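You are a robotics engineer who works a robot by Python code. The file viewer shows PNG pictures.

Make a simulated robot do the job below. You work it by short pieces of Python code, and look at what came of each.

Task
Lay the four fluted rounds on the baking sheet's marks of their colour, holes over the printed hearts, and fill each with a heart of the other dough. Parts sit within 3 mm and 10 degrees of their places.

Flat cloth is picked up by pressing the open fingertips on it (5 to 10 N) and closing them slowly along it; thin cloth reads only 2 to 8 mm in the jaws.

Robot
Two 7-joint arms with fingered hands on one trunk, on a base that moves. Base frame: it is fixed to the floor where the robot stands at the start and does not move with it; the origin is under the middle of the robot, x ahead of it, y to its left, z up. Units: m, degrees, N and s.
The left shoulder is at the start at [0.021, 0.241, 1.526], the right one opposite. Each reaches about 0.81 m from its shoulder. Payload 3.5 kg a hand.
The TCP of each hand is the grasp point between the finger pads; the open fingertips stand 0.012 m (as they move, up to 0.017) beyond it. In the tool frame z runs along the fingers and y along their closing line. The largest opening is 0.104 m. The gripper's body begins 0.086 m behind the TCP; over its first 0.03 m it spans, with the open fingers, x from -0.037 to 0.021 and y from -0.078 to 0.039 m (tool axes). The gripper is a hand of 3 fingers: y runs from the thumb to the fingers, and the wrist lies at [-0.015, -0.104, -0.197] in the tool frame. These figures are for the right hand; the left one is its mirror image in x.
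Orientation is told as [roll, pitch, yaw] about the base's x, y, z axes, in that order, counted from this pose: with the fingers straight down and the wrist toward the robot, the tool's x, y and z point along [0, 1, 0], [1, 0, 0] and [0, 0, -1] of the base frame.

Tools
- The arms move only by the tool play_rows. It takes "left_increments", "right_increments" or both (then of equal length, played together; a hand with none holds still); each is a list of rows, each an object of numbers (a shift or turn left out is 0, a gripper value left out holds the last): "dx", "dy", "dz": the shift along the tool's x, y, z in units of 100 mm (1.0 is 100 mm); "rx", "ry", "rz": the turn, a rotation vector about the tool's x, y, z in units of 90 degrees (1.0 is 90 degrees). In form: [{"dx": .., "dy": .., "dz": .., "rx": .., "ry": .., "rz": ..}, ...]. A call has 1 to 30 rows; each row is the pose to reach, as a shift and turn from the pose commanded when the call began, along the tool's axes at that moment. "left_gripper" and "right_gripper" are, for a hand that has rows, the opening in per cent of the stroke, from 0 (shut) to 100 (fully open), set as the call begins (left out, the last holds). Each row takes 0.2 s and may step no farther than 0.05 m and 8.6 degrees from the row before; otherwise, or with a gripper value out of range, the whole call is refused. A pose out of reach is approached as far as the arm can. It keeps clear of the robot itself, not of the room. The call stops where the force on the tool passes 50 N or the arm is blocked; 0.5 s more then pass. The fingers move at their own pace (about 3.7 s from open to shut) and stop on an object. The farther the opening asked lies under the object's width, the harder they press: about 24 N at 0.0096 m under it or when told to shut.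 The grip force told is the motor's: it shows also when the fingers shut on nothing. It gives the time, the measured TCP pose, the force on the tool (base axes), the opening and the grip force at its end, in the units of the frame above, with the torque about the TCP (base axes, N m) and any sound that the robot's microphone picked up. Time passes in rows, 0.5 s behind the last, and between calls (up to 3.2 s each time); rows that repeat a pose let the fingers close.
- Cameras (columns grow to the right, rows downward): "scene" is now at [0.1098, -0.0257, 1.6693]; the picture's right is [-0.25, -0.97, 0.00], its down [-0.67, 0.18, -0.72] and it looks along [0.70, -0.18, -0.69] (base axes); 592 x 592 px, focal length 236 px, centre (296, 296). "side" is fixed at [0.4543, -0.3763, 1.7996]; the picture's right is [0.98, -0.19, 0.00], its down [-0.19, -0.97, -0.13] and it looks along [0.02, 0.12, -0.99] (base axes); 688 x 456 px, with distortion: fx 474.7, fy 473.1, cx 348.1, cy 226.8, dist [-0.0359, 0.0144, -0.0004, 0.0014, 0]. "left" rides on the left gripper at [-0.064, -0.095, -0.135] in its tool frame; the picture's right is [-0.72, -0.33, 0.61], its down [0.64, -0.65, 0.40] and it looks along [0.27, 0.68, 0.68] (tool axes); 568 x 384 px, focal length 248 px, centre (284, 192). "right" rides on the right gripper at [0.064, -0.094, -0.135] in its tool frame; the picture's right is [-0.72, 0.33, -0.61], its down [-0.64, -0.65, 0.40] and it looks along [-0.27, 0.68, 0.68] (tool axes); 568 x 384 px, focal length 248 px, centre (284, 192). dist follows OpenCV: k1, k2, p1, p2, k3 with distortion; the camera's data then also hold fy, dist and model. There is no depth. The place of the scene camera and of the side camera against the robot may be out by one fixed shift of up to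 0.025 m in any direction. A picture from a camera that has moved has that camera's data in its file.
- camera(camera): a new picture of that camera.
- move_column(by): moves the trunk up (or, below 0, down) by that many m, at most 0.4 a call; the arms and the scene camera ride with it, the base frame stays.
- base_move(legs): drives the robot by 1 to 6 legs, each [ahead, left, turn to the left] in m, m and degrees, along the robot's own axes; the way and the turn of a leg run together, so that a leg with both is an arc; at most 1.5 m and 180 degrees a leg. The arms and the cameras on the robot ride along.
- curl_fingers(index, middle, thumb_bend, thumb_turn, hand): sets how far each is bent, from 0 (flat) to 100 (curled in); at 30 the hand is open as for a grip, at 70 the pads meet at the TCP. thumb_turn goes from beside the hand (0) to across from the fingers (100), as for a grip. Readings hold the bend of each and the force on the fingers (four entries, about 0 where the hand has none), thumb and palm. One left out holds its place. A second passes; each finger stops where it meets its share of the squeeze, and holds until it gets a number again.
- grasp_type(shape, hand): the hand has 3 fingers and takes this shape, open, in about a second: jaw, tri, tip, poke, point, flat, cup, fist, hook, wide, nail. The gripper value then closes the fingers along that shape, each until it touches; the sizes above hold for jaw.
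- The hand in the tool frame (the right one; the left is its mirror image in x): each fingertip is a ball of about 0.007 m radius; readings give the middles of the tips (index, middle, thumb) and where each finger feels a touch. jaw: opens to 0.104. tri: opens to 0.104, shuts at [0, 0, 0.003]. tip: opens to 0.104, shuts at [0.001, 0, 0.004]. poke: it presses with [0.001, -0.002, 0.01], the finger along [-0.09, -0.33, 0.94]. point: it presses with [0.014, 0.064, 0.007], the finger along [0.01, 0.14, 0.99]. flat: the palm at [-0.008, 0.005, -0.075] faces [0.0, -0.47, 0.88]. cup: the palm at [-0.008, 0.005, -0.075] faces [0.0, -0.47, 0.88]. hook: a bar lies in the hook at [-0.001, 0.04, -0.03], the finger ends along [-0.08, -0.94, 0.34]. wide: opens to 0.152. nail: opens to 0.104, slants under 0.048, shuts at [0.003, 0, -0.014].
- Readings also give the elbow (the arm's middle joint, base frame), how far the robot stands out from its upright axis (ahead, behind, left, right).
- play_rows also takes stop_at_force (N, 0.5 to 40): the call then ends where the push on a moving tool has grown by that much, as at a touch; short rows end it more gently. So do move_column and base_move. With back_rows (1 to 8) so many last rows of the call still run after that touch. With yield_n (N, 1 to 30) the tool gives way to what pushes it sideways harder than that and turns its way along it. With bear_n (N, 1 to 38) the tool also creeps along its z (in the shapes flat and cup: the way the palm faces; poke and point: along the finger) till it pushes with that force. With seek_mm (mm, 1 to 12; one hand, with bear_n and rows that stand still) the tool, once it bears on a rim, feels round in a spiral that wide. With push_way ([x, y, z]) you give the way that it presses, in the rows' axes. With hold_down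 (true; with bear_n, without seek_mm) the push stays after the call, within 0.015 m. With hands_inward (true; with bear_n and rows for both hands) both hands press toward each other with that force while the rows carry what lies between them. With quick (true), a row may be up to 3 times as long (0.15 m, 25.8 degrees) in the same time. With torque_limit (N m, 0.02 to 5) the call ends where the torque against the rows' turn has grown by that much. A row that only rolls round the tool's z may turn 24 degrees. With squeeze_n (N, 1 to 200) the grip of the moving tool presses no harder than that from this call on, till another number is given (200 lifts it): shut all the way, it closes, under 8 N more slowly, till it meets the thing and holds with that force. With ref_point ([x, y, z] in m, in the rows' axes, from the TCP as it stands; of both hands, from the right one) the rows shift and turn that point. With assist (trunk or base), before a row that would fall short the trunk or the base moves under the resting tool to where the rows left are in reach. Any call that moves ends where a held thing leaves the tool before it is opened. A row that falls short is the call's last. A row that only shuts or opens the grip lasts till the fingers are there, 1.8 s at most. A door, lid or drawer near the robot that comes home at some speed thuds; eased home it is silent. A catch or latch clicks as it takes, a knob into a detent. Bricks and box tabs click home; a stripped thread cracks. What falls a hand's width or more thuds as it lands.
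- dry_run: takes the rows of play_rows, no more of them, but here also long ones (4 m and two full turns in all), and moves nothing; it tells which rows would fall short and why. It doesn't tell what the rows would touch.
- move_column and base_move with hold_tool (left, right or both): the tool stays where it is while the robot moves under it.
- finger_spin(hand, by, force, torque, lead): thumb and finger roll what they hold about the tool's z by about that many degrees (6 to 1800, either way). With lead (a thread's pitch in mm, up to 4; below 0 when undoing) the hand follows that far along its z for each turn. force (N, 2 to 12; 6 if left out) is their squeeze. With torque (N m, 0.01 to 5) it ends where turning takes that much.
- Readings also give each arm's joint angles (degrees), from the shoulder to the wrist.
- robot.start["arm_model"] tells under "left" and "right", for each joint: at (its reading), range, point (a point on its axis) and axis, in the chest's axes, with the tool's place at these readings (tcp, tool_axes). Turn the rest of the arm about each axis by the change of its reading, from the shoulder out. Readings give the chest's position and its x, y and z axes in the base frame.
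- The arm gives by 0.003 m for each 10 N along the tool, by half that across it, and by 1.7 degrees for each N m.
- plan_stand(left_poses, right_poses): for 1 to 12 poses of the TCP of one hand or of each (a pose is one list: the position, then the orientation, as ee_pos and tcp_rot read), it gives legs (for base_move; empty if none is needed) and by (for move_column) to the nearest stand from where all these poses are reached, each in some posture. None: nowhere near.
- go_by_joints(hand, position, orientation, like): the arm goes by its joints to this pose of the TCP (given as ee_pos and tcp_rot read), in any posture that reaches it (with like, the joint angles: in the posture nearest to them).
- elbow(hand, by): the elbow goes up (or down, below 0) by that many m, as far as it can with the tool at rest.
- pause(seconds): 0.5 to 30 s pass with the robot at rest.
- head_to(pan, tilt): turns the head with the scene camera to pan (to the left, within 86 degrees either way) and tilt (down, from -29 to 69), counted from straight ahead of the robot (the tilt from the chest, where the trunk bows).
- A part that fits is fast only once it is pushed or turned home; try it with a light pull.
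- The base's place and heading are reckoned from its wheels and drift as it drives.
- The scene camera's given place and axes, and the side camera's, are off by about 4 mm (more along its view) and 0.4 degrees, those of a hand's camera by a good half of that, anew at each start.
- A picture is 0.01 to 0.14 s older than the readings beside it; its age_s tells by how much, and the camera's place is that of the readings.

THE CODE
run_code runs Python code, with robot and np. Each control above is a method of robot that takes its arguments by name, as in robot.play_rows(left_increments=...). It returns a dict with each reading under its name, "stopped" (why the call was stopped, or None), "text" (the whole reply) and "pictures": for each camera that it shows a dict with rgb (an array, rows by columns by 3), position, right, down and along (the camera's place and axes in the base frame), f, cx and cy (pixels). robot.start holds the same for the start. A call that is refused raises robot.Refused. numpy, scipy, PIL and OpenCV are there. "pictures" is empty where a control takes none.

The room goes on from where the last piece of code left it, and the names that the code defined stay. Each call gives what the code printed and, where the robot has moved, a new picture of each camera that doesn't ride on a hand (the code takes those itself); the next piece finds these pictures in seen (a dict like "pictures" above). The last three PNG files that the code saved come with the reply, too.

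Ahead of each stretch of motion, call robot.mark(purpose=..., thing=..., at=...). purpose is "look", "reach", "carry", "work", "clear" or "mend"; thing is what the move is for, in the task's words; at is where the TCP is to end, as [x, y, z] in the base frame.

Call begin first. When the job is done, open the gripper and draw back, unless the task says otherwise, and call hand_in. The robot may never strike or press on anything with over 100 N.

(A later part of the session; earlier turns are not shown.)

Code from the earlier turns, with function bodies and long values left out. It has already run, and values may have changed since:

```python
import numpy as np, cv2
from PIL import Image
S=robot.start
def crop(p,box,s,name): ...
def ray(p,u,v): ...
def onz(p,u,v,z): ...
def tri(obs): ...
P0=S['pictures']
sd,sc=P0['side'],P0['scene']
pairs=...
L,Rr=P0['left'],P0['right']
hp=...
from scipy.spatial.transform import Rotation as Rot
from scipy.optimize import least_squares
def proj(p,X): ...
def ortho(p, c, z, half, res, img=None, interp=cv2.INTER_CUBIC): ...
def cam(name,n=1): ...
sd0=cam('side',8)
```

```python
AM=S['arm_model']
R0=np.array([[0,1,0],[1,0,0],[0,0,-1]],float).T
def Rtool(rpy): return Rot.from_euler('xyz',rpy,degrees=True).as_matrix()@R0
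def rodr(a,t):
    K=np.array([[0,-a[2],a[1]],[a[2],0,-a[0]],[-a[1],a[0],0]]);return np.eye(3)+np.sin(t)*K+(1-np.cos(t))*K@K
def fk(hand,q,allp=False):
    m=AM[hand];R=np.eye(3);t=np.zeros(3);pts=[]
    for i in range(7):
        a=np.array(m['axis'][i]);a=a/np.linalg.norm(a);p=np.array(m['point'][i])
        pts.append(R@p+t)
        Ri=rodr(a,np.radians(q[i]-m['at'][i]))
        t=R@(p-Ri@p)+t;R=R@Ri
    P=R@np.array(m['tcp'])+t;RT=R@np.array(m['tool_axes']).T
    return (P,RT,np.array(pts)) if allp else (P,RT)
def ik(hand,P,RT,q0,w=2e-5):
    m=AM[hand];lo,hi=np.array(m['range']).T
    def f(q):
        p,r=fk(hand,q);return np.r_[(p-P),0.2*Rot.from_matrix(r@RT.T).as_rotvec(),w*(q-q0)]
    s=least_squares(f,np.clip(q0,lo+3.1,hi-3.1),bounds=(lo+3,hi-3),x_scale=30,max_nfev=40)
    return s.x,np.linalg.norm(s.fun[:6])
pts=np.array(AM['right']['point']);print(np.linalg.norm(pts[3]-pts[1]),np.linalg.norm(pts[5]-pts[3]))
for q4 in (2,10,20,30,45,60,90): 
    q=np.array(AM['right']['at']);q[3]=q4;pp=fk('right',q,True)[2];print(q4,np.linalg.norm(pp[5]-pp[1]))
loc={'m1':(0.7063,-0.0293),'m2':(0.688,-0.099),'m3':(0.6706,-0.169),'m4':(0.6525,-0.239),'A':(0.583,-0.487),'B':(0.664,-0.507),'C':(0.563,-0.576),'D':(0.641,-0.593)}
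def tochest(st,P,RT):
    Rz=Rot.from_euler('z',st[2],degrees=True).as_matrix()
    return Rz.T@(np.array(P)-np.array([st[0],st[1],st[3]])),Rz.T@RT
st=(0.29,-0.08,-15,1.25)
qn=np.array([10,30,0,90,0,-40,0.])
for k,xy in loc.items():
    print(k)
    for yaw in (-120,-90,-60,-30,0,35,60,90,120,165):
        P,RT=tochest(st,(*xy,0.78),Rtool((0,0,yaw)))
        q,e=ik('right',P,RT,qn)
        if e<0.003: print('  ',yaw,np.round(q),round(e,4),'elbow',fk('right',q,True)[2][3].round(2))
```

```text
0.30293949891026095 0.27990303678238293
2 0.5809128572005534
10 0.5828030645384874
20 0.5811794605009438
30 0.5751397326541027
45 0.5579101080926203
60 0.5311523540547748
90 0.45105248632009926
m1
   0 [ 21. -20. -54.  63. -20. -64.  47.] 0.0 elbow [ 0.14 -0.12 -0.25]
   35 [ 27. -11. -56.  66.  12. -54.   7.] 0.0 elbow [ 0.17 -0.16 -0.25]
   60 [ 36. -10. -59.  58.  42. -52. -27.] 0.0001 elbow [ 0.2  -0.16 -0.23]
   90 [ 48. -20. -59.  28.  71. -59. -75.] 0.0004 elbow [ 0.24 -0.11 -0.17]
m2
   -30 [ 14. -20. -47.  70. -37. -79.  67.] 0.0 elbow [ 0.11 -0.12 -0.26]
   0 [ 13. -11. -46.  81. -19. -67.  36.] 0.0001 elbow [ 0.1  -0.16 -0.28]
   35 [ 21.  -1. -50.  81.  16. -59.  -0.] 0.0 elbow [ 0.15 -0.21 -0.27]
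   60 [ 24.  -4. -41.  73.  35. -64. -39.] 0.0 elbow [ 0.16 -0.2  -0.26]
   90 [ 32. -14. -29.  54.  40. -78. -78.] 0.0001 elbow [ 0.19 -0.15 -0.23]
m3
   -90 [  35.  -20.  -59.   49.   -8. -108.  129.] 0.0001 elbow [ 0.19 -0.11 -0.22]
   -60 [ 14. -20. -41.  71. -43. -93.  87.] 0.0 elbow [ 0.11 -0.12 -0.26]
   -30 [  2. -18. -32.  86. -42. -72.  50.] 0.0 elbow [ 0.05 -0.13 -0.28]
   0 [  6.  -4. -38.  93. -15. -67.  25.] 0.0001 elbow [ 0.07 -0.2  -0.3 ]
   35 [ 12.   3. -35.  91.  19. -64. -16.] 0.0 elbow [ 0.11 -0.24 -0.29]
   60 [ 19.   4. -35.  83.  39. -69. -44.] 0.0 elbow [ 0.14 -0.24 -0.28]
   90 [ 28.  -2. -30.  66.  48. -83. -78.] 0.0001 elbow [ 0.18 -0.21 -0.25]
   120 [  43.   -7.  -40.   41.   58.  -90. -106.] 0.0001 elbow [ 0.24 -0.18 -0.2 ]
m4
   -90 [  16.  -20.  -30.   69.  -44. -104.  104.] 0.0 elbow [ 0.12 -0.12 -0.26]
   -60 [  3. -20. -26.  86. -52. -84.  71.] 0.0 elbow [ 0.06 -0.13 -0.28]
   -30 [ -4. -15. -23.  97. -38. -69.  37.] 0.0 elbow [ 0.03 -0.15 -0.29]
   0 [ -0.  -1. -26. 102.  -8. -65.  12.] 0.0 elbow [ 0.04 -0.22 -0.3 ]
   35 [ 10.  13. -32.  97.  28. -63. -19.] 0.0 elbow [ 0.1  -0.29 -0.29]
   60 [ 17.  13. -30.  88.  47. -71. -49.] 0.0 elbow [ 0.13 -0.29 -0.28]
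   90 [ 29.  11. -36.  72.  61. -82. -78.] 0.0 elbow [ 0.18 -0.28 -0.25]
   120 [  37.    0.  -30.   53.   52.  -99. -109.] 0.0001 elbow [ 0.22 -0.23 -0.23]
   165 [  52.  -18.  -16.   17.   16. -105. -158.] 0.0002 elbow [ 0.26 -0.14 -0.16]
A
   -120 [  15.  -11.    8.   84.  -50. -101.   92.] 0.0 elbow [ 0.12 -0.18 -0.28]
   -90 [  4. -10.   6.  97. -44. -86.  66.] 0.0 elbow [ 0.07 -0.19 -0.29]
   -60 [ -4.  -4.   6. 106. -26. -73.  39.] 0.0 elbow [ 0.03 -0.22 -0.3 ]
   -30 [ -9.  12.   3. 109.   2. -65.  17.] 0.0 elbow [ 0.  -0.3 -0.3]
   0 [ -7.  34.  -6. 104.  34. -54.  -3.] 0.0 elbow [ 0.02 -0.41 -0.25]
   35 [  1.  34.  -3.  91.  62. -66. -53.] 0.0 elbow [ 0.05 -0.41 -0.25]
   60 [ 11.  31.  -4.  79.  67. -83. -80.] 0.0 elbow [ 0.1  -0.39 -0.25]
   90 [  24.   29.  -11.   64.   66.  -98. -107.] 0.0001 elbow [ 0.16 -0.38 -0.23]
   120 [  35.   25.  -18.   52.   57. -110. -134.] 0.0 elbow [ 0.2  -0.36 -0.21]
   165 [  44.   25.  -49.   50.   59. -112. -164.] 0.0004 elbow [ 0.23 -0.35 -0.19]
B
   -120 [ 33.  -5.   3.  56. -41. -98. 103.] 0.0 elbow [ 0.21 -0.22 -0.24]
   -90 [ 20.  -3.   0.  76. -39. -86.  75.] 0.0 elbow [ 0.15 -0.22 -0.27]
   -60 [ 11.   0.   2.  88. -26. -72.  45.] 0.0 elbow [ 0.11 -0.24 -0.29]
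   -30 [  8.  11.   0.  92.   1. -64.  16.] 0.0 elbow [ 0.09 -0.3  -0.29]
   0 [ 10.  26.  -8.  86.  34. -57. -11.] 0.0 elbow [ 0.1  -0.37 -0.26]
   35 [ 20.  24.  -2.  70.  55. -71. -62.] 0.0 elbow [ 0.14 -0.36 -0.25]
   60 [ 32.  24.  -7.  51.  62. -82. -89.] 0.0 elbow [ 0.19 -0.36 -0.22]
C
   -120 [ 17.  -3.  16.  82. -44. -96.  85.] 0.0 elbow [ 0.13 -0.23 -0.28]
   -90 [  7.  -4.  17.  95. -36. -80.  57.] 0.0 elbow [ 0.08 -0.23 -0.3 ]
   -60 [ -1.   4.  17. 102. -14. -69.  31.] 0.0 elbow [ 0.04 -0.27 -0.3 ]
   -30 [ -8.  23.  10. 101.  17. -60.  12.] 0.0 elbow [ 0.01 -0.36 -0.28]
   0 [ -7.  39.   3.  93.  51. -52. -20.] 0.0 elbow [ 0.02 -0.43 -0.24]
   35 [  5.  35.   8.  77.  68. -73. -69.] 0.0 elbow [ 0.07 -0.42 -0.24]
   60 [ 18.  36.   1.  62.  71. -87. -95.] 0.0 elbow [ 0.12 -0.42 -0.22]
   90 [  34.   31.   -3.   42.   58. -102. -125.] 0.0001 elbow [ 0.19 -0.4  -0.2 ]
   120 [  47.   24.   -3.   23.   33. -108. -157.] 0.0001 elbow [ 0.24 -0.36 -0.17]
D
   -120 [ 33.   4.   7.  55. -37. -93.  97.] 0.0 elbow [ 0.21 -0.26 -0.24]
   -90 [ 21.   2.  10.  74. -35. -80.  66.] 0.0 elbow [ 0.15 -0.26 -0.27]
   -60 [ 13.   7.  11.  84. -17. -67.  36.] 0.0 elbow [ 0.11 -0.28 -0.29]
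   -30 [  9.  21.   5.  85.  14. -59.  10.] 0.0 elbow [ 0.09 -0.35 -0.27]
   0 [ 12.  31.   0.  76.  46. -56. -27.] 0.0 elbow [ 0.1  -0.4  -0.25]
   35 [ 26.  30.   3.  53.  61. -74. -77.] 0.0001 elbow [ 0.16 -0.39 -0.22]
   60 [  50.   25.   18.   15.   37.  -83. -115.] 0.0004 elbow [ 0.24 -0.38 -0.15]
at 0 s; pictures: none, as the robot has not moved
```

```python
print('bucket',tri([(sd,302.3,73.5),(sc,199,150+330.5),(L,334,330)]))
need=[('m1',6),('m1',35),('m2',0),('m2',35),('m3',105),('m3',35),('m4',16),('m4',115),('A',40),('A',69),('B',0),('B',35),('C',-50),('C',-30),('D',-103),('D',-93)]
lo,hi=np.array(AM['right']['range']).T
def score(st):
    out=[]
    for k,yaw in need:
        P,RT=tochest(st,(*loc[k],0.775),Rtool((0,0,yaw)))
        q,e=ik('right',P,RT,qn)
        out.append((e,q[3],q[1],q[5]))
    o=np.array(out);return o[:,0].max().round(4),o[:,1].min().round(),need[o[:,1].argmin()],o[:,2].min().round(),o[:,3].min().round()
for st in [(0.30,-0.05,-15,1.25),(0.30,-0.05,-5,1.25),(0.30,-0.06,0,1.25),(0.28,-0.06,0,1.25),(0.30,-0.06,0,1.30),(0.30,-0.06,-5,1.28),(0.28,-0.06,5,1.28)]:
    print(st,score(st),'edge',round((0.5166-st[0])*0.967-(-0.26-st[1])*0.254,3),'bucket',round(np.hypot(st[0]-0.435,st[1]-0.37),3))
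print(robot.plan_stand(right_poses=[[*loc[k],0.775,0,0,y] for k,y in [('m1',6),('m1',35),('m3',105),('m4',115),('A',69),('B',35),('C',-50),('D',-103)]])['text'])
```

```text
bucket (array([0.4331, 0.3809, 0.2244]), [np.float64(0.0050149454998863864), np.float64(0.003793117221859585), np.float64(0.004698399136060598)])
(0.3, -0.05, -15, 1.25) (np.float64(0.0002), np.float64(59.0), ('m3', 105), np.float64(-11.0), np.float64(-99.0)) edge 0.263 bucket 0.441
(0.3, -0.05, -5, 1.25) (np.float64(0.0001), np.float64(74.0), ('m3', 105), np.float64(-9.0), np.float64(-92.0)) edge 0.263 bucket 0.441
(0.3, -0.06, 0, 1.25) (np.float64(0.0001), np.float64(80.0), ('m3', 105), np.float64(-10.0), np.float64(-95.0)) edge 0.26 bucket 0.451
(0.28, -0.06, 0, 1.25) (np.float64(0.0001), np.float64(74.0), ('m3', 105), np.float64(-11.0), np.float64(-98.0)) edge 0.28 bucket 0.457
(0.3, -0.06, 0, 1.3) (np.float64(0.0001), np.float64(68.0), ('m3', 105), np.float64(-16.0), np.float64(-89.0)) edge 0.26 bucket 0.451
(0.3, -0.06, -5, 1.28) (np.float64(0.0001), np.float64(67.0), ('m3', 105), np.float64(-14.0), np.float64(-93.0)) edge 0.26 bucket 0.451
(0.28, -0.06, 5, 1.28) (np.float64(0.0002), np.float64(74.0), ('m3', 105), np.float64(-15.0), np.float64(-91.0)) edge 0.28 bucket 0.457
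legs: [[0.15, 0.0, 0.0]]
by: -0.5
at 0 s; pictures: scene, side
```

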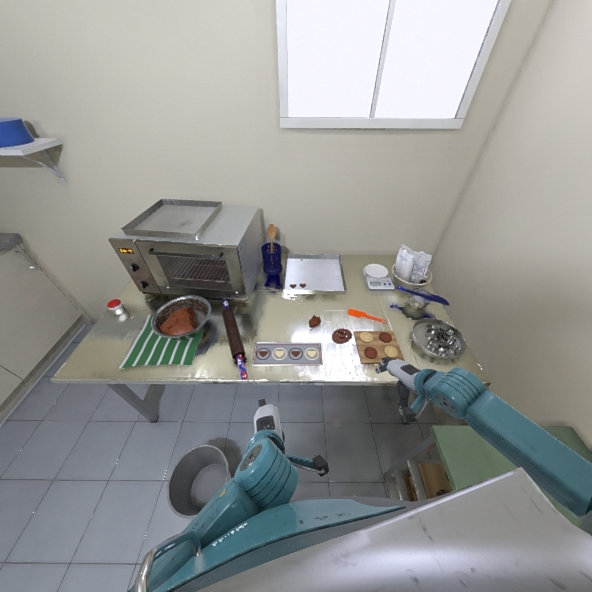

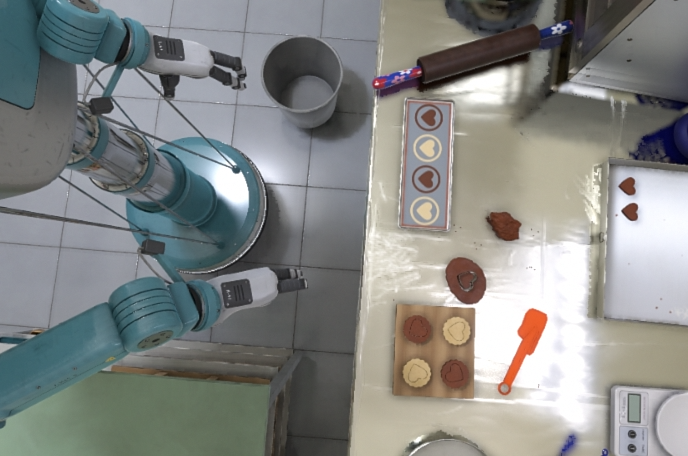

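```python
from scipy.spatial.transform import Slerp
from scipy.interpolate import PchipInterpolator
last=dict(S);LOG=[]
def upd(r,show=True,hand='right'):
    global last
    last.update({k:v for k,v in r.items() if k!='pictures'});LOG.append({k:v for k,v in r.items() if k!='pictures'})
    if show:
        print('t',r.get('time_s'),'stopped',r['stopped'],'| pos',r.get(hand+'_ee_pos'),'rot',r.get(hand+'_tcp_rot'),'F',r.get(hand+'_ft_force'),'w',r.get(hand+'_gripper_width'),'g',r.get(hand+'_grasp_force'),'ff',r.get(hand+'_finger forces'),'\n   tips',r.get(hand+'_fingertips'),'q',r.get(hand+'_joint angles'))
    return r
def pose(hand='right'): return np.array(last[hand+'_ee_pos'],float),np.array(last[hand+'_tcp_rot'],float)
def torows(poses,hand='right',base=None):
    p0,e0=pose(hand) if base is None else base
    Rm=Rtool(e0);rows=[]
    for v in poses:
        d=Rm.T@(np.array(v[:3])-p0)/0.1; r=Rot.from_matrix(Rm.T@Rtool(v[3:6])).as_rotvec(degrees=True)/90
        rows.append(dict(zip(('dx','dy','dz','rx','ry','rz'),map(float,np.r_[d,r]))))
    return rows
def path(wps,hand='right',v=0.035,w=7.5,n=None,ease=True):
    # smooth path through waypoints [x,y,z,roll,pitch,yaw]
    p0,e0=pose(hand);W=np.array([np.r_[p0,e0]]+[list(x) for x in wps],float)
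    cost=lambda D:np.maximum(np.linalg.norm(D[:,:3],axis=1)/v,np.linalg.norm(D[:,3:],axis=1)/w)
    s=np.r_[0,np.cumsum(cost(np.diff(W,axis=0))+1e-6)]
    D=PchipInterpolator(s,W)(np.linspace(0,s[-1],600))
    s2=np.r_[0,np.cumsum(cost(np.diff(D,axis=0))+1e-9)]
    def prof(n):
        k=np.arange(n);return np.minimum(1,np.minimum((k+1)/3,(n-k)/3)) if ease else np.ones(n)
    if n is None:
        n=1
        while prof(n).sum()<s2[-1]: n+=1
    u=np.cumsum(prof(n));u=u/u[-1]*s2[-1]
    return np.stack([np.interp(u,s2,D[:,i]) for i in range(6)],1)
def go(wps,grip=None,v=0.035,w=7.5,n=None,ease=True,show=True,**kw):
    rows=torows(path(wps,v=v,w=w,n=n,ease=ease))
    if grip is not None: kw['right_gripper']=grip
    return upd(robot.play_rows(right_increments=rows,**kw),show)
pl=path([[0.29,0.31,1.0,0,0,-35]],'left');pr=path([[0.29,-0.445,0.93,0,0,30]],'right',n=len(pl))
rl,rr=torows(pl,'left'),torows(pr,'right')
print(len(rl),robot.dry_run(left_increments=rl,right_increments=rr)['text'])
```

```text
12 every row is in reach
left fingertips at the last pose, as now bent (base frame): [[0.334, 0.272, 0.997], [0.345, 0.285, 0.996], [0.242, 0.344, 0.998]]
right fingertips at the last pose, as now bent (base frame): [[0.337, -0.41, 0.927], [0.346, -0.425, 0.926], [0.238, -0.474, 0.928]]
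at 0 s; pictures: scene, side
```

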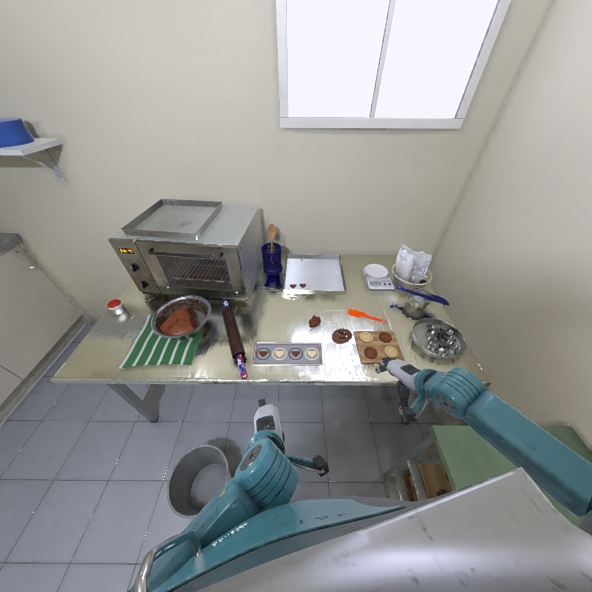

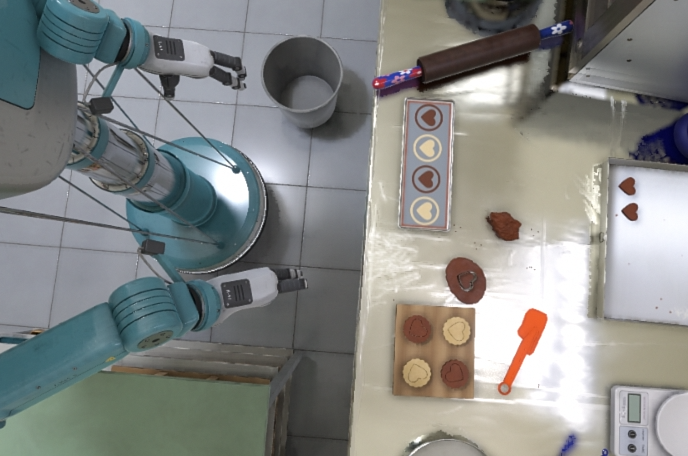

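```python
robot.mark(purpose='reach',thing='brown fluted round',at=[0.566,-0.492,0.93])
upd(robot.play_rows(left_increments=rl,right_increments=rr,right_gripper=72))
r=upd(robot.base_move(legs=[[0.276,-0.047,0]]))
print(r['text'])
if not r['stopped']:
    r=upd(robot.move_column(by=-0.25,hold_tool='both'));print(r['text'])
PICS=[]
def snap(tag,n=4):
    p=cam('right',n);p['tag']=tag;p['pose']=pose();p['tips']=np.array(last['right_fingertips']);PICS.append(p);return p
p=snap('overA');crop(p,(0,0,568,384),2,'a.png');crop(cam('left'),(0,0,568,384),2,'b.png')
```

```text
t 3.0 stopped None | pos [0.2888, -0.4429, 0.9289] rot [0.1, 0.0, 29.7] F [0.0, 0.1, 0.4] w 0.0765 g 0.0 ff [0.0, 0.1, 0.1, 0.1, 0.0, 0.1] 
   tips [[0.0069, 0.0431, 0.0039], [-0.011, 0.0446, 0.0041], [-0.0006, -0.0462, 0.0024]] q [-8.6, 52.1, -27.0, 66.9, 114.7, -24.2, -80.6]
t 5.6 stopped None | pos [0.5601, -0.4899, 0.9294] rot [0.1, 0.0, 29.7] F [-0.9, 0.0, -0.7] w 0.0765 g 0.0 ff [0.1, 0.0, 0.0, 0.0, 0.1, 0.1] 
   tips [[0.0069, 0.0431, 0.0039], [-0.011, 0.0446, 0.0041], [-0.0006, -0.0462, 0.0024]] q [-8.6, 52.1, -27.1, 67.0, 114.6, -24.1, -80.5]
time_s: 5.6
left_ee_pos: [0.5615, 0.2657, 1.0]
left_tcp_rot: [-0.1, -0.1, -34.8]
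left_ft_force: [-0.3, 0.2, -0.1]
left_ft_torque: [0.01, 0.02, 0.01]
left_gripper_width: 0.1036
left_grasp_force: 0.0
left_shape: jaw
left_bend: [30.0, 30.0, 30.0, 97.0]
left_finger forces: [0.0, 0.1, 0.0, 0.0, 0.1, 0.0]
left_fingertips: [[-0.0058, 0.0576, 0.0023], [0.0109, 0.0591, 0.0046], [0.0004, -0.0591, 0.0012]]
left_joint angles: [9.4, 67.4, -63.5, 102.6, 22.2, -14.3, 30.8]
left_elbow: [0.3265, 0.4633, 1.3906]
right_ee_pos: [0.5601, -0.4899, 0.9294]
right_tcp_rot: [0.1, 0.0, 29.7]
right_ft_force: [-0.9, 0.0, -0.7]
right_ft_torque: [-0.01, -0.01, 0.0]
right_gripper_width: 0.0765
right_grasp_force: 0.0
right_shape: jaw
right_bend: [41.0, 41.0, 40.0, 99.0]
right_finger forces: [0.1, 0.0, 0.0, 0.0, 0.1, 0.1]
right_fingertips: [[0.0069, 0.0431, 0.0039], [-0.011, 0.0446, 0.0041], [-0.0006, -0.0462, 0.0024]]
right_joint angles: [-8.6, 52.1, -27.1, 67.0, 114.6, -24.1, -80.5]
right_elbow: [0.29, -0.5166, 1.3289]
trunk travel left (down, up): [-0.621, 0.133]
robot x, y, heading: [0.2698, -0.0452, -0.1]
stands out: [0.363, 0.24, 0.579, 0.566]
chest position: [0.2723, -0.0455, 1.5271]
chest axes: [[1.0, 0.0003, -0.0031], [-0.0003, 1.0, -0.0001], [0.0031, 0.0001, 1.0]]
head pan, tilt: [-14.7, 43.7]
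t 8.0 stopped None | pos [0.5617, -0.4902, 0.9315] rot [0.1, 0.1, 29.7] F [0.1, 1.0, -1.3] w 0.0765 g 0.1 ff [0.1, 0.1, 0.0, 0.0, 0.0, 0.0] 
   tips [[0.0069, 0.0431, 0.0039], [-0.011, 0.0446, 0.0041], [-0.0006, -0.0462, 0.0024]] q [-24.6, 81.5, -24.7, 98.2, 120.7, -9.3, -61.1]
time_s: 8.0
left_ee_pos: [0.5621, 0.2652, 1.0]
left_tcp_rot: [-0.1, 0.0, -34.8]
left_ft_force: [0.3, 0.4, 0.1]
left_ft_torque: [0.0, -0.03, -0.03]
left_gripper_width: 0.1036
left_grasp_force: 0.1
left_shape: jaw
left_bend: [30.0, 30.0, 30.0, 97.0]
left_finger forces: [0.0, 0.0, 0.0, 0.1, 0.0, 0.0]
left_fingertips: [[-0.0058, 0.0576, 0.0023], [0.0109, 0.0591, 0.0046], [0.0004, -0.0591, 0.0012]]
left_joint angles: [12.5, 86.4, -58.2, 126.9, 30.1, -22.4, 34.8]
left_elbow: [0.3211, 0.4951, 1.3642]
right_ee_pos: [0.5617, -0.4902, 0.9315]
right_tcp_rot: [0.1, 0.1, 29.7]
right_ft_force: [0.1, 1.0, -1.3]
right_ft_torque: [0.02, -0.02, -0.01]
right_gripper_width: 0.0765
right_grasp_force: 0.1
right_shape: jaw
right_bend: [41.0, 41.0, 40.0, 99.0]
right_finger forces: [0.1, 0.1, 0.0, 0.0, 0.0, 0.0]
right_fingertips: [[0.0069, 0.0431, 0.0039], [-0.011, 0.0446, 0.0041], [-0.0006, -0.0462, 0.0024]]
right_joint angles: [-24.6, 81.5, -24.7, 98.2, 120.7, -9.3, -61.1]
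right_elbow: [0.3003, -0.5843, 1.342]
right hand out of reach, approached as far as the arm can: row 1
trunk travel left (down, up): [-0.497, 0.258]
robot x, y, heading: [0.27, -0.0452, -0.1]
stands out: [0.364, 0.24, 0.606, 0.601]
chest position: [0.2798, -0.0457, 1.404]
chest axes: [[0.9997, 0.0003, -0.0232], [-0.0003, 1.0, 0.0], [0.0232, 0.0, 0.9997]]
head pan, tilt: [-14.7, 43.7]
at 8 s; pictures: scene, side, a.png, b.png
```

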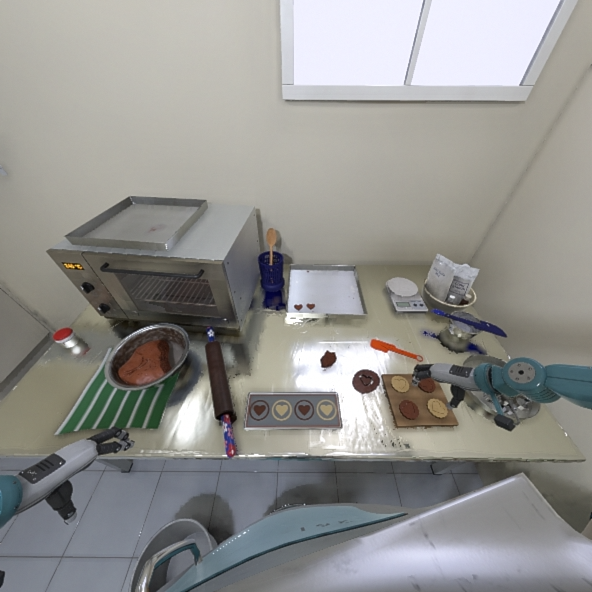

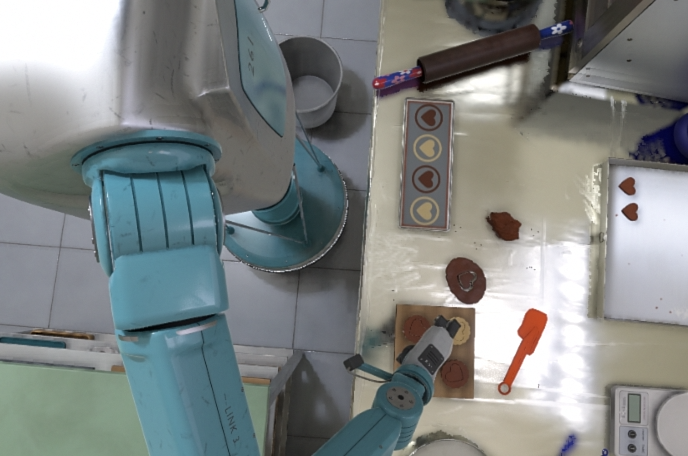

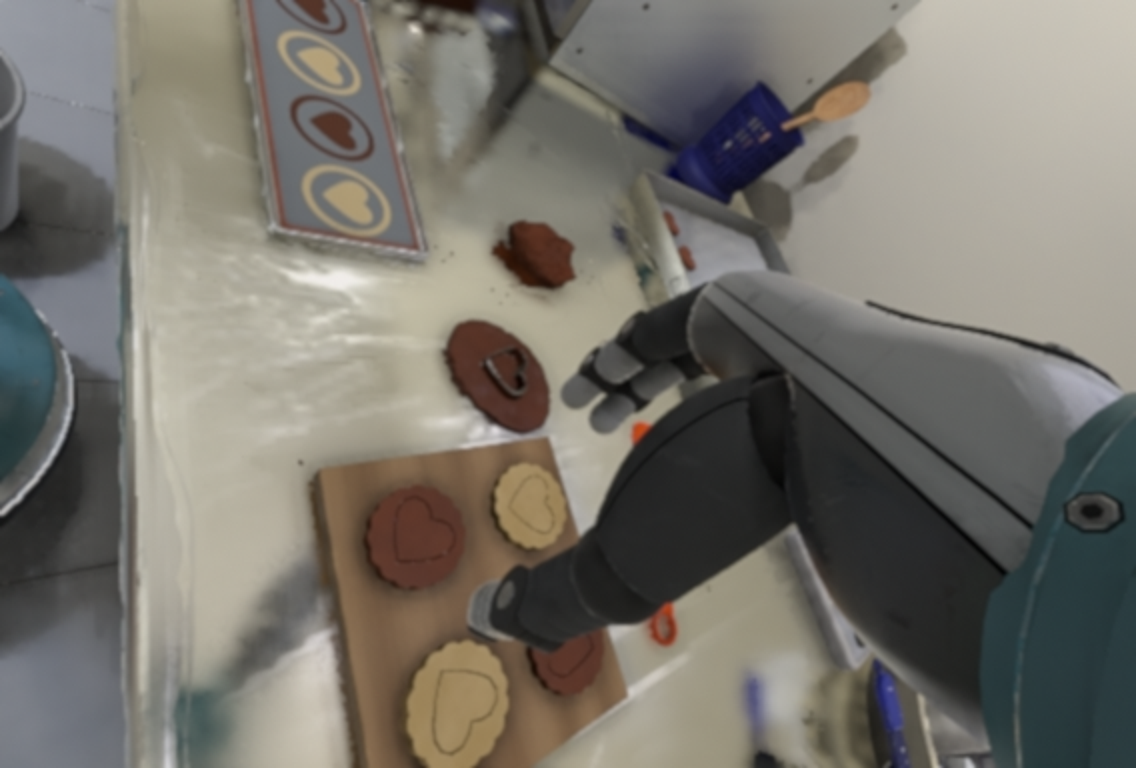

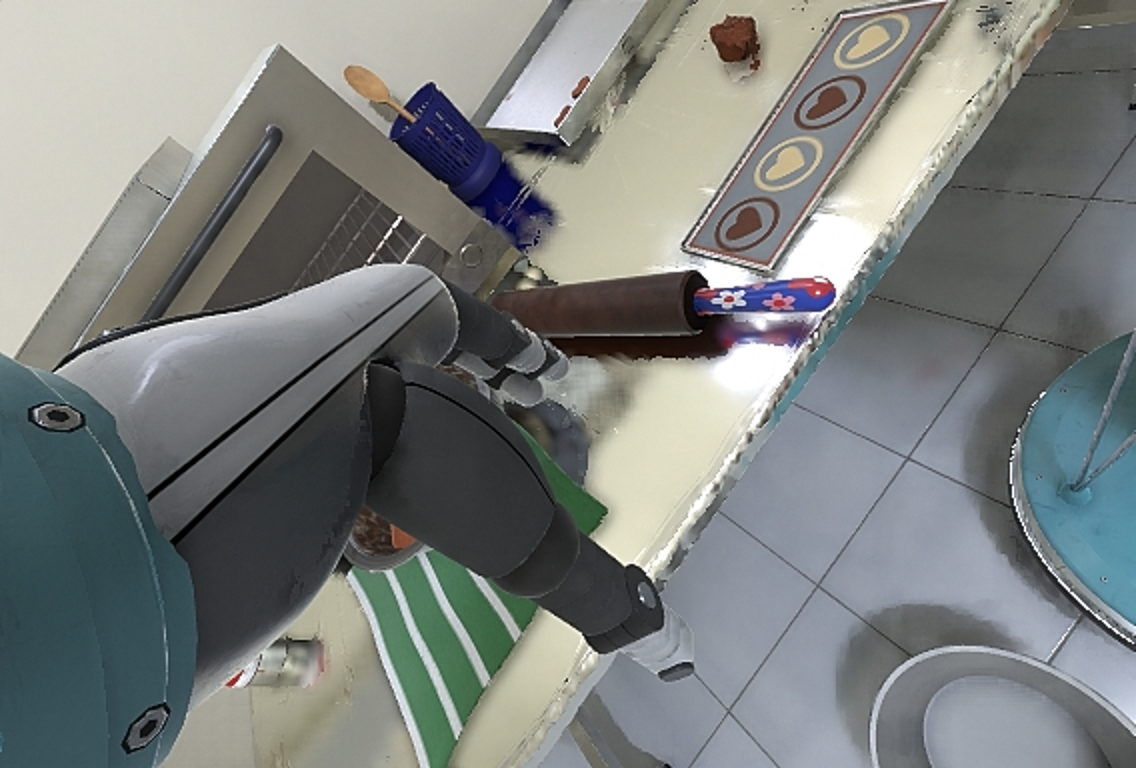

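```python
p=PICS[-1];sc1=cam('scene',4);L1=cam('left',4);sd1=cam('side',4)
print(tri([(p,416/2,537/2),(sc1,409,409.5)]),tri([(p,529/2,505/2),(sc1,400.5,384)]))
print(tri([(p,347/2,201/2),(L1,872/2,41/2),(sc1,326.5,409)]),tri([(p,319/2,63/2),(L1,788/2,163/2),(sc1,282,409.5)]))
Image.fromarray(ortho(p,(0.613,-0.542),0.778,0.1,0.0002)).save('a.png')
crop(p,(150,220,320,384),6,'b.png')
crop(P0['left'],(440,0,568,50),9,'c.png')
```

```text
(array([ 0.5795, -0.4864,  0.7789]), [np.float64(0.0018376253730327569), np.float64(0.0018376253730326489)]) (array([ 0.6588, -0.5047,  0.7832]), [np.float64(0.001637781679702835), np.float64(0.0016377816797026948)])
(array([ 0.6501, -0.2391,  0.7629]), [np.float64(0.0024715699357526094), np.float64(0.0018731027881170403), np.float64(0.003969575953077091)]) (array([ 0.6854, -0.1005,  0.7635]), [np.float64(0.0027614725121518973), np.float64(0.0018493932662639772), np.float64(0.003765715337806764)])
at 8 s; pictures: a.png, b.png, c.png
```

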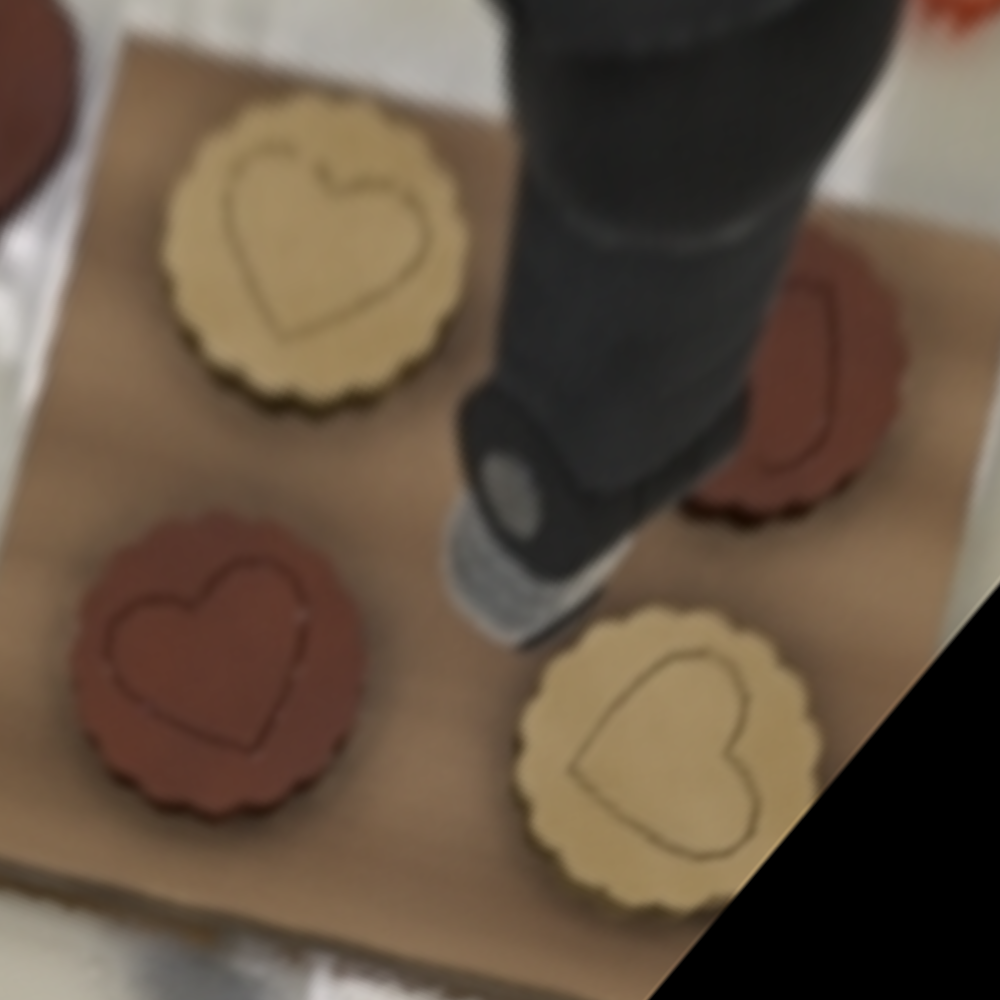

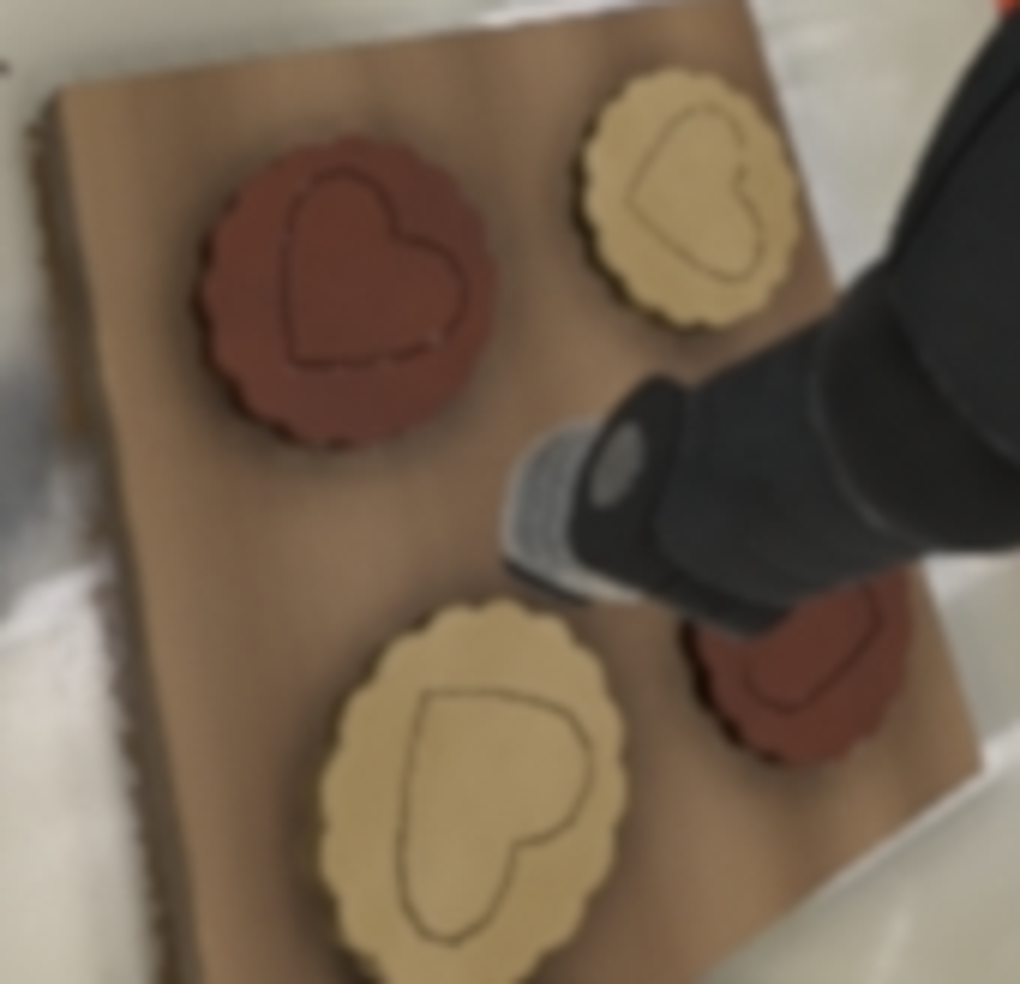

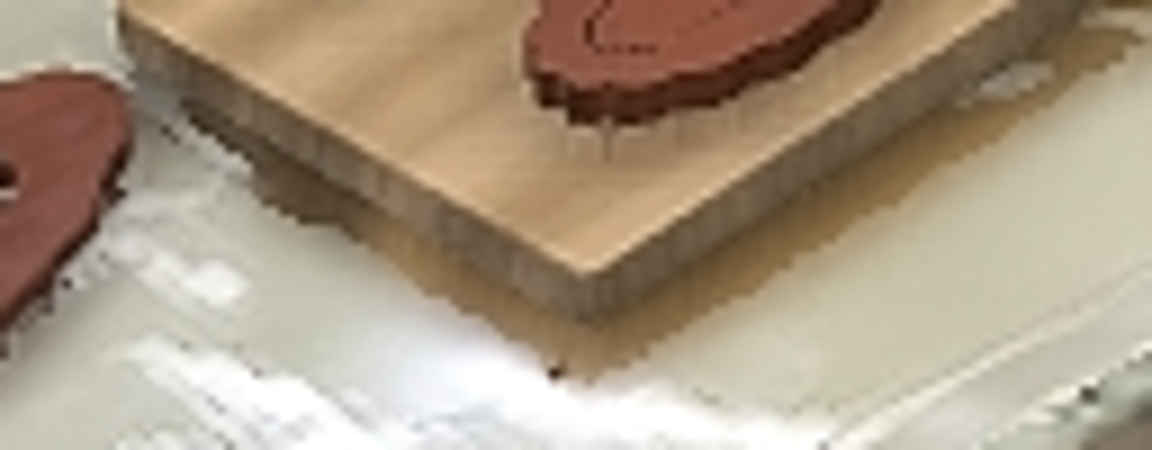

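```python
from scipy.ndimage import map_coordinates, gaussian_filter, gaussian_filter1d
from scipy.interpolate import CubicSpline
X=onz(L,440+590/9,272/9,0.771);print(X,proj(L,X-[0,0,0.01])-proj(L,X))
X=onz(L,440+610/9,92/9,0.779);print(X,proj(L,X-[0,0,0.01])-proj(L,X))
print(L['rgb'][6:18,506:512,0]);print(L['rgb'][27:40,503:508,0])
def samp(p,X,img):
    uv=proj(p,X)-0.5
    if img.ndim==2: return map_coordinates(img,[uv[...,1],uv[...,0]],order=3,mode='nearest')
    return np.stack([map_coordinates(img[...,i],[uv[...,1],uv[...,0]],order=3,mode='nearest') for i in range(img.shape[2])],-1)
def lum(p): return p.get('rgbf',p['rgb'].astype(float))@np.array([.5,.35,.15])
def o2w(c,half,res,u,v): return np.array([c[0]+half-v*res,c[1]+half-u*res])
import matplotlib
```

```text
[ 0.5511 -0.4289  0.771 ] [0.0319 4.6508]
[ 0.577  -0.4584  0.779 ] [-0.0015  4.9046]
[[142 141 143 146 148 149]
 [145 140 139 147 142 145]
 [150 150 146 149 146 147]
 [120  82 106 116 124 114]
 [ 74  90  84  72  73  77]
 [ 77  87  79  74  77  79]
 [ 67  79  71  70  73  74]
 [ 88 132  76  58  56  90]
 [139 127 125 162 162 155]
 [162 129 155 150 146 144]
 [159 137 155 151 149 152]
 [161 138 153 150 151 153]]
[[204 205 206 204 206]
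 [220 209 207 208 221]
 [188 211 223 212 158]
 [122 158 138 109  95]
 [106 109 112 101 106]
 [110 110 113  96 104]
 [111 104 112  95 101]
 [109 101 103  93  92]
 [116  95  94 105  99]
 [127 129 118 109 117]
 [137 137 132 133 128]
 [138 145 142 141 136]
 [152 152 148 149 142]]
Traceback (most recent call last):
  File "code10", line 13, in <module>
    import matplotlib
ModuleNotFoundError: No module named 'matplotlib'
at 8 s; pictures: none, as the robot has not moved
```

```python
c0=(0.613,-0.542)
init={'A':(o2w(c0,.1,.0002,220,660),20.),'B':(o2w(c0,.1,.0002,316,243),-16.),'C':(o2w(c0,.1,.0002,671,757),-83.)}
g=lum(p);pol={}
for k,(c,th) in init.items():
    a=np.radians(np.arange(0,360,3.));rr_=np.arange(0.008,0.0255,0.0001)
    d=np.stack([np.cos(a+np.radians(th)),np.sin(a+np.radians(th))],1)
    XY=c+d[:,None,:]*rr_[None,:,None];I=samp(p,np.dstack([XY,np.full(XY.shape[:2],0.778)]),g)
    rm=rr_[I.argmin(1)];pol[k]=c+d*rm[:,None]
ang=np.radians([0,8,18,30,45,60,75,90,110,130,150,165,180])
def hr(a,kn): return CubicSpline(ang,kn)(np.abs((a+np.pi)%(2*np.pi)-np.pi))
def f(x):
    out=[]
    for i,k in enumerate('ABC'):
        d=(pol[k]-init[k][0])*1000-x[3*i:3*i+2];out.append(np.hypot(*d.T)-hr(np.arctan2(d[:,1],d[:,0])-np.radians(x[3*i+2]),x[9:]))
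        out.append(0.3*x[3*i:3*i+2])
    return np.concatenate(out)
s=least_squares(f,np.r_[0,0,20,0,0,-16,0,0,-83,12,15,18,21,22,22,21,19,17,16,16,17,20],loss='soft_l1',f_scale=0.2)
print(s.x,np.median(abs(s.fun)));KN=s.x[9:].copy()
a=np.radians(np.arange(0,181,10));print(np.c_[np.degrees(a),hr(a,KN),hr(a,KN)*np.cos(a),hr(a,KN)*np.sin(a)].round(1))
# fluted edges
for k in 'BC':
    c,th=init[k];i='ABC'.index(k);c=c+s.x[3*i:3*i+2]/1000;th=s.x[3*i+2]
    a=np.radians(np.arange(0,360,1.));rr_=np.arange(0.026,0.034,0.00005)
    d=np.stack([np.cos(a+np.radians(th)),np.sin(a+np.radians(th))],1)
    XY=c+d[:,None,:]*rr_[None,:,None];I=samp(p,np.dstack([XY,np.full(XY.shape[:2],0.778)]),g)
    rm=rr_[np.gradient(I,axis=1).argmin(1)]*1000;F=np.fft.rfft(rm)/180
    print(k,rm.mean(),[(n,round(abs(F[n]),2),round(np.degrees(np.angle(F[n])))) for n in range(1,60) if abs(F[n])>0.06])
```

```text
[  0.3132   0.6022  21.1536  -0.2975  -0.0701 -20.134   -0.31     0.1387 -83.7337  11.5772  12.8413  15.1706  18.4072  21.1332  22.2108  21.0184  18.8764
  16.0505  15.1219  15.6519  17.1022  19.8009] 0.11030384312052632
[[  0.   11.6  11.6   0. ]
 [ 10.   13.2  13.    2.3]
 [ 20.   15.7  14.8   5.4]
 [ 30.   18.4  15.9   9.2]
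 [ 40.   20.4  15.6  13.1]
 [ 50.   21.7  14.   16.6]
 [ 60.   22.2  11.1  19.2]
 [ 70.   21.6   7.4  20.3]
 [ 80.   20.4   3.5  20. ]
 [ 90.   18.9   0.   18.9]
 [100.   17.3  -3.   17.1]
 [110.   16.1  -5.5  15.1]
 [120.   15.3  -7.7  13.3]
 [130.   15.1  -9.7  11.6]
 [140.   15.2 -11.7   9.8]
 [150.   15.7 -13.6   7.8]
 [160.   16.5 -15.5   5.6]
 [170.   17.8 -17.6   3.1]
 [180.   19.8 -19.8   0. ]]
B 29.901944444444556 [(1, np.float64(0.73), 176), (2, np.float64(0.09), -43), (3, np.float64(0.17), 160), (5, np.float64(0.11), 150), (6, np.float64(0.13), 114), (8, np.float64(0.11), -144), (12, np.float64(0.06), -55), (15, np.float64(0.07), -25), (16, np.float64(0.47), -3), (19, np.float64(0.09), 156)]
C 29.740555555555662 [(1, np.float64(0.56), -174), (2, np.float64(0.27), -119), (3, np.float64(0.32), -81), (4, np.float64(0.43), -41), (5, np.float64(0.4), 20), (6, np.float64(0.38), 67), (7, np.float64(0.37), 121), (8, np.float64(0.31), 173), (9, np.float64(0.24), -122), (10, np.float64(0.22), -60), (11, np.float64(0.2), 0), (12, np.float64(0.18), 66), (13, np.float64(0.18), 132), (14, np.float64(0.17), -167), (15, np.float64(0.14), -94), (16, np.float64(0.76), -13), (17, np.float64(0.14), 7), (18, np.float64(0.12), 62), (19, np.float64(0.15), 132), (20, np.float64(0.15), -153), (21, np.float64(0.15), -94), (22, np.float64(0.14), -43), (23, np.float64(0.17), 14), (24, np.float64(0.13), 75), (25, np.float64(0.13), 129), (26, np.float64(0.09), -174), (27, np.float64(0.06), -75), (28, np.float64(0.07), -5), (29, np.float64(0.06), 80), (30, np.float64(0.13), 167), (31, np.float64(0.15), -138), (32, np.float64(0.1), -104), (33, np.float64(0.15), -7), (34, np.float64(0.14), 57), (35, np.float64(0.12), 118), (36, np.float64(0.1), 178), (37, np.float64(0.07), -139), (42, np.float64(0.07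), 38), (43, np.float64(0.07), 80), (44, np.float64(0.06), 130), (55, np.float64(0.07), -138), (56, np.float64(0.07), -78), (57, np.float64(0.09), -23), (58, np.float64(0.06), 32)]
at 8 s; pictures: none, as the robot has not moved
```

```python
robot.mark(purpose='reach',thing='brown fluted round',at=[0.562,-0.490,0.837])
r=upd(robot.move_column(by=-0.095));print(r['text'])
p=snap('overA2');crop(p,(0,0,568,384),2,'a.png')
Image.fromarray(ortho(p,(0.613,-0.542),0.778,0.1,0.0002)).save('b.png')
```

```text
t 9.7 stopped None | pos [0.5606, -0.4902, 0.835] rot [0.1, 0.1, 29.7] F [-0.6, -0.6, 0.8] w 0.0765 g 0.1 ff [0.0, 0.0, 0.1, 0.1, 0.1, 0.0] 
   tips [[0.0069, 0.0431, 0.0039], [-0.011, 0.0446, 0.0041], [-0.0006, -0.0462, 0.0024]] q [-38.9, 64.1, 6.5, 100.1, 91.1, -26.6, -46.2]
time_s: 9.7
left_ee_pos: [0.5619, 0.2635, 0.904]
left_tcp_rot: [0.0, -0.1, -34.8]
left_ft_force: [-0.3, -0.5, 0.2]
left_ft_torque: [0.02, 0.02, 0.02]
left_gripper_width: 0.1036
left_grasp_force: 0.1
left_shape: jaw
left_bend: [30.0, 30.0, 30.0, 97.0]
left_finger forces: [0.1, 0.0, 0.0, 0.0, 0.0, 0.1]
left_fingertips: [[-0.0058, 0.0576, 0.0023], [0.0109, 0.0591, 0.0046], [0.0004, -0.0591, 0.0012]]
left_joint angles: [4.5, 88.3, -50.4, 128.9, 23.9, -21.6, 40.5]
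left_elbow: [0.3319, 0.4955, 1.2736]
right_ee_pos: [0.5606, -0.4902, 0.835]
right_tcp_rot: [0.1, 0.1, 29.7]
right_ft_force: [-0.6, -0.6, 0.8]
right_ft_torque: [-0.02, -0.03, 0.01]
right_gripper_width: 0.0765
right_grasp_force: 0.1
right_shape: jaw
right_bend: [41.0, 41.0, 40.0, 99.0]
right_finger forces: [0.0, 0.0, 0.1, 0.1, 0.1, 0.0]
right_fingertips: [[0.0069, 0.0431, 0.0039], [-0.011, 0.0446, 0.0041], [-0.0006, -0.0462, 0.0024]]
right_joint angles: [-38.9, 64.1, 6.5, 100.1, 91.1, -26.6, -46.2]
right_elbow: [0.2473, -0.5589, 1.1915]
trunk travel left (down, up): [-0.402, 0.353]
robot x, y, heading: [0.27, -0.0452, -0.1]
stands out: [0.364, 0.24, 0.607, 0.586]
chest position: [0.2929, -0.0455, 1.3083]
chest axes: [[0.9982, 0.0003, -0.0604], [-0.0003, 1.0, 0.0], [0.0604, 0.0, 0.9982]]
head pan, tilt: [-14.7, 43.7]
at 10 s; pictures: scene, side, a.png, b.png
```

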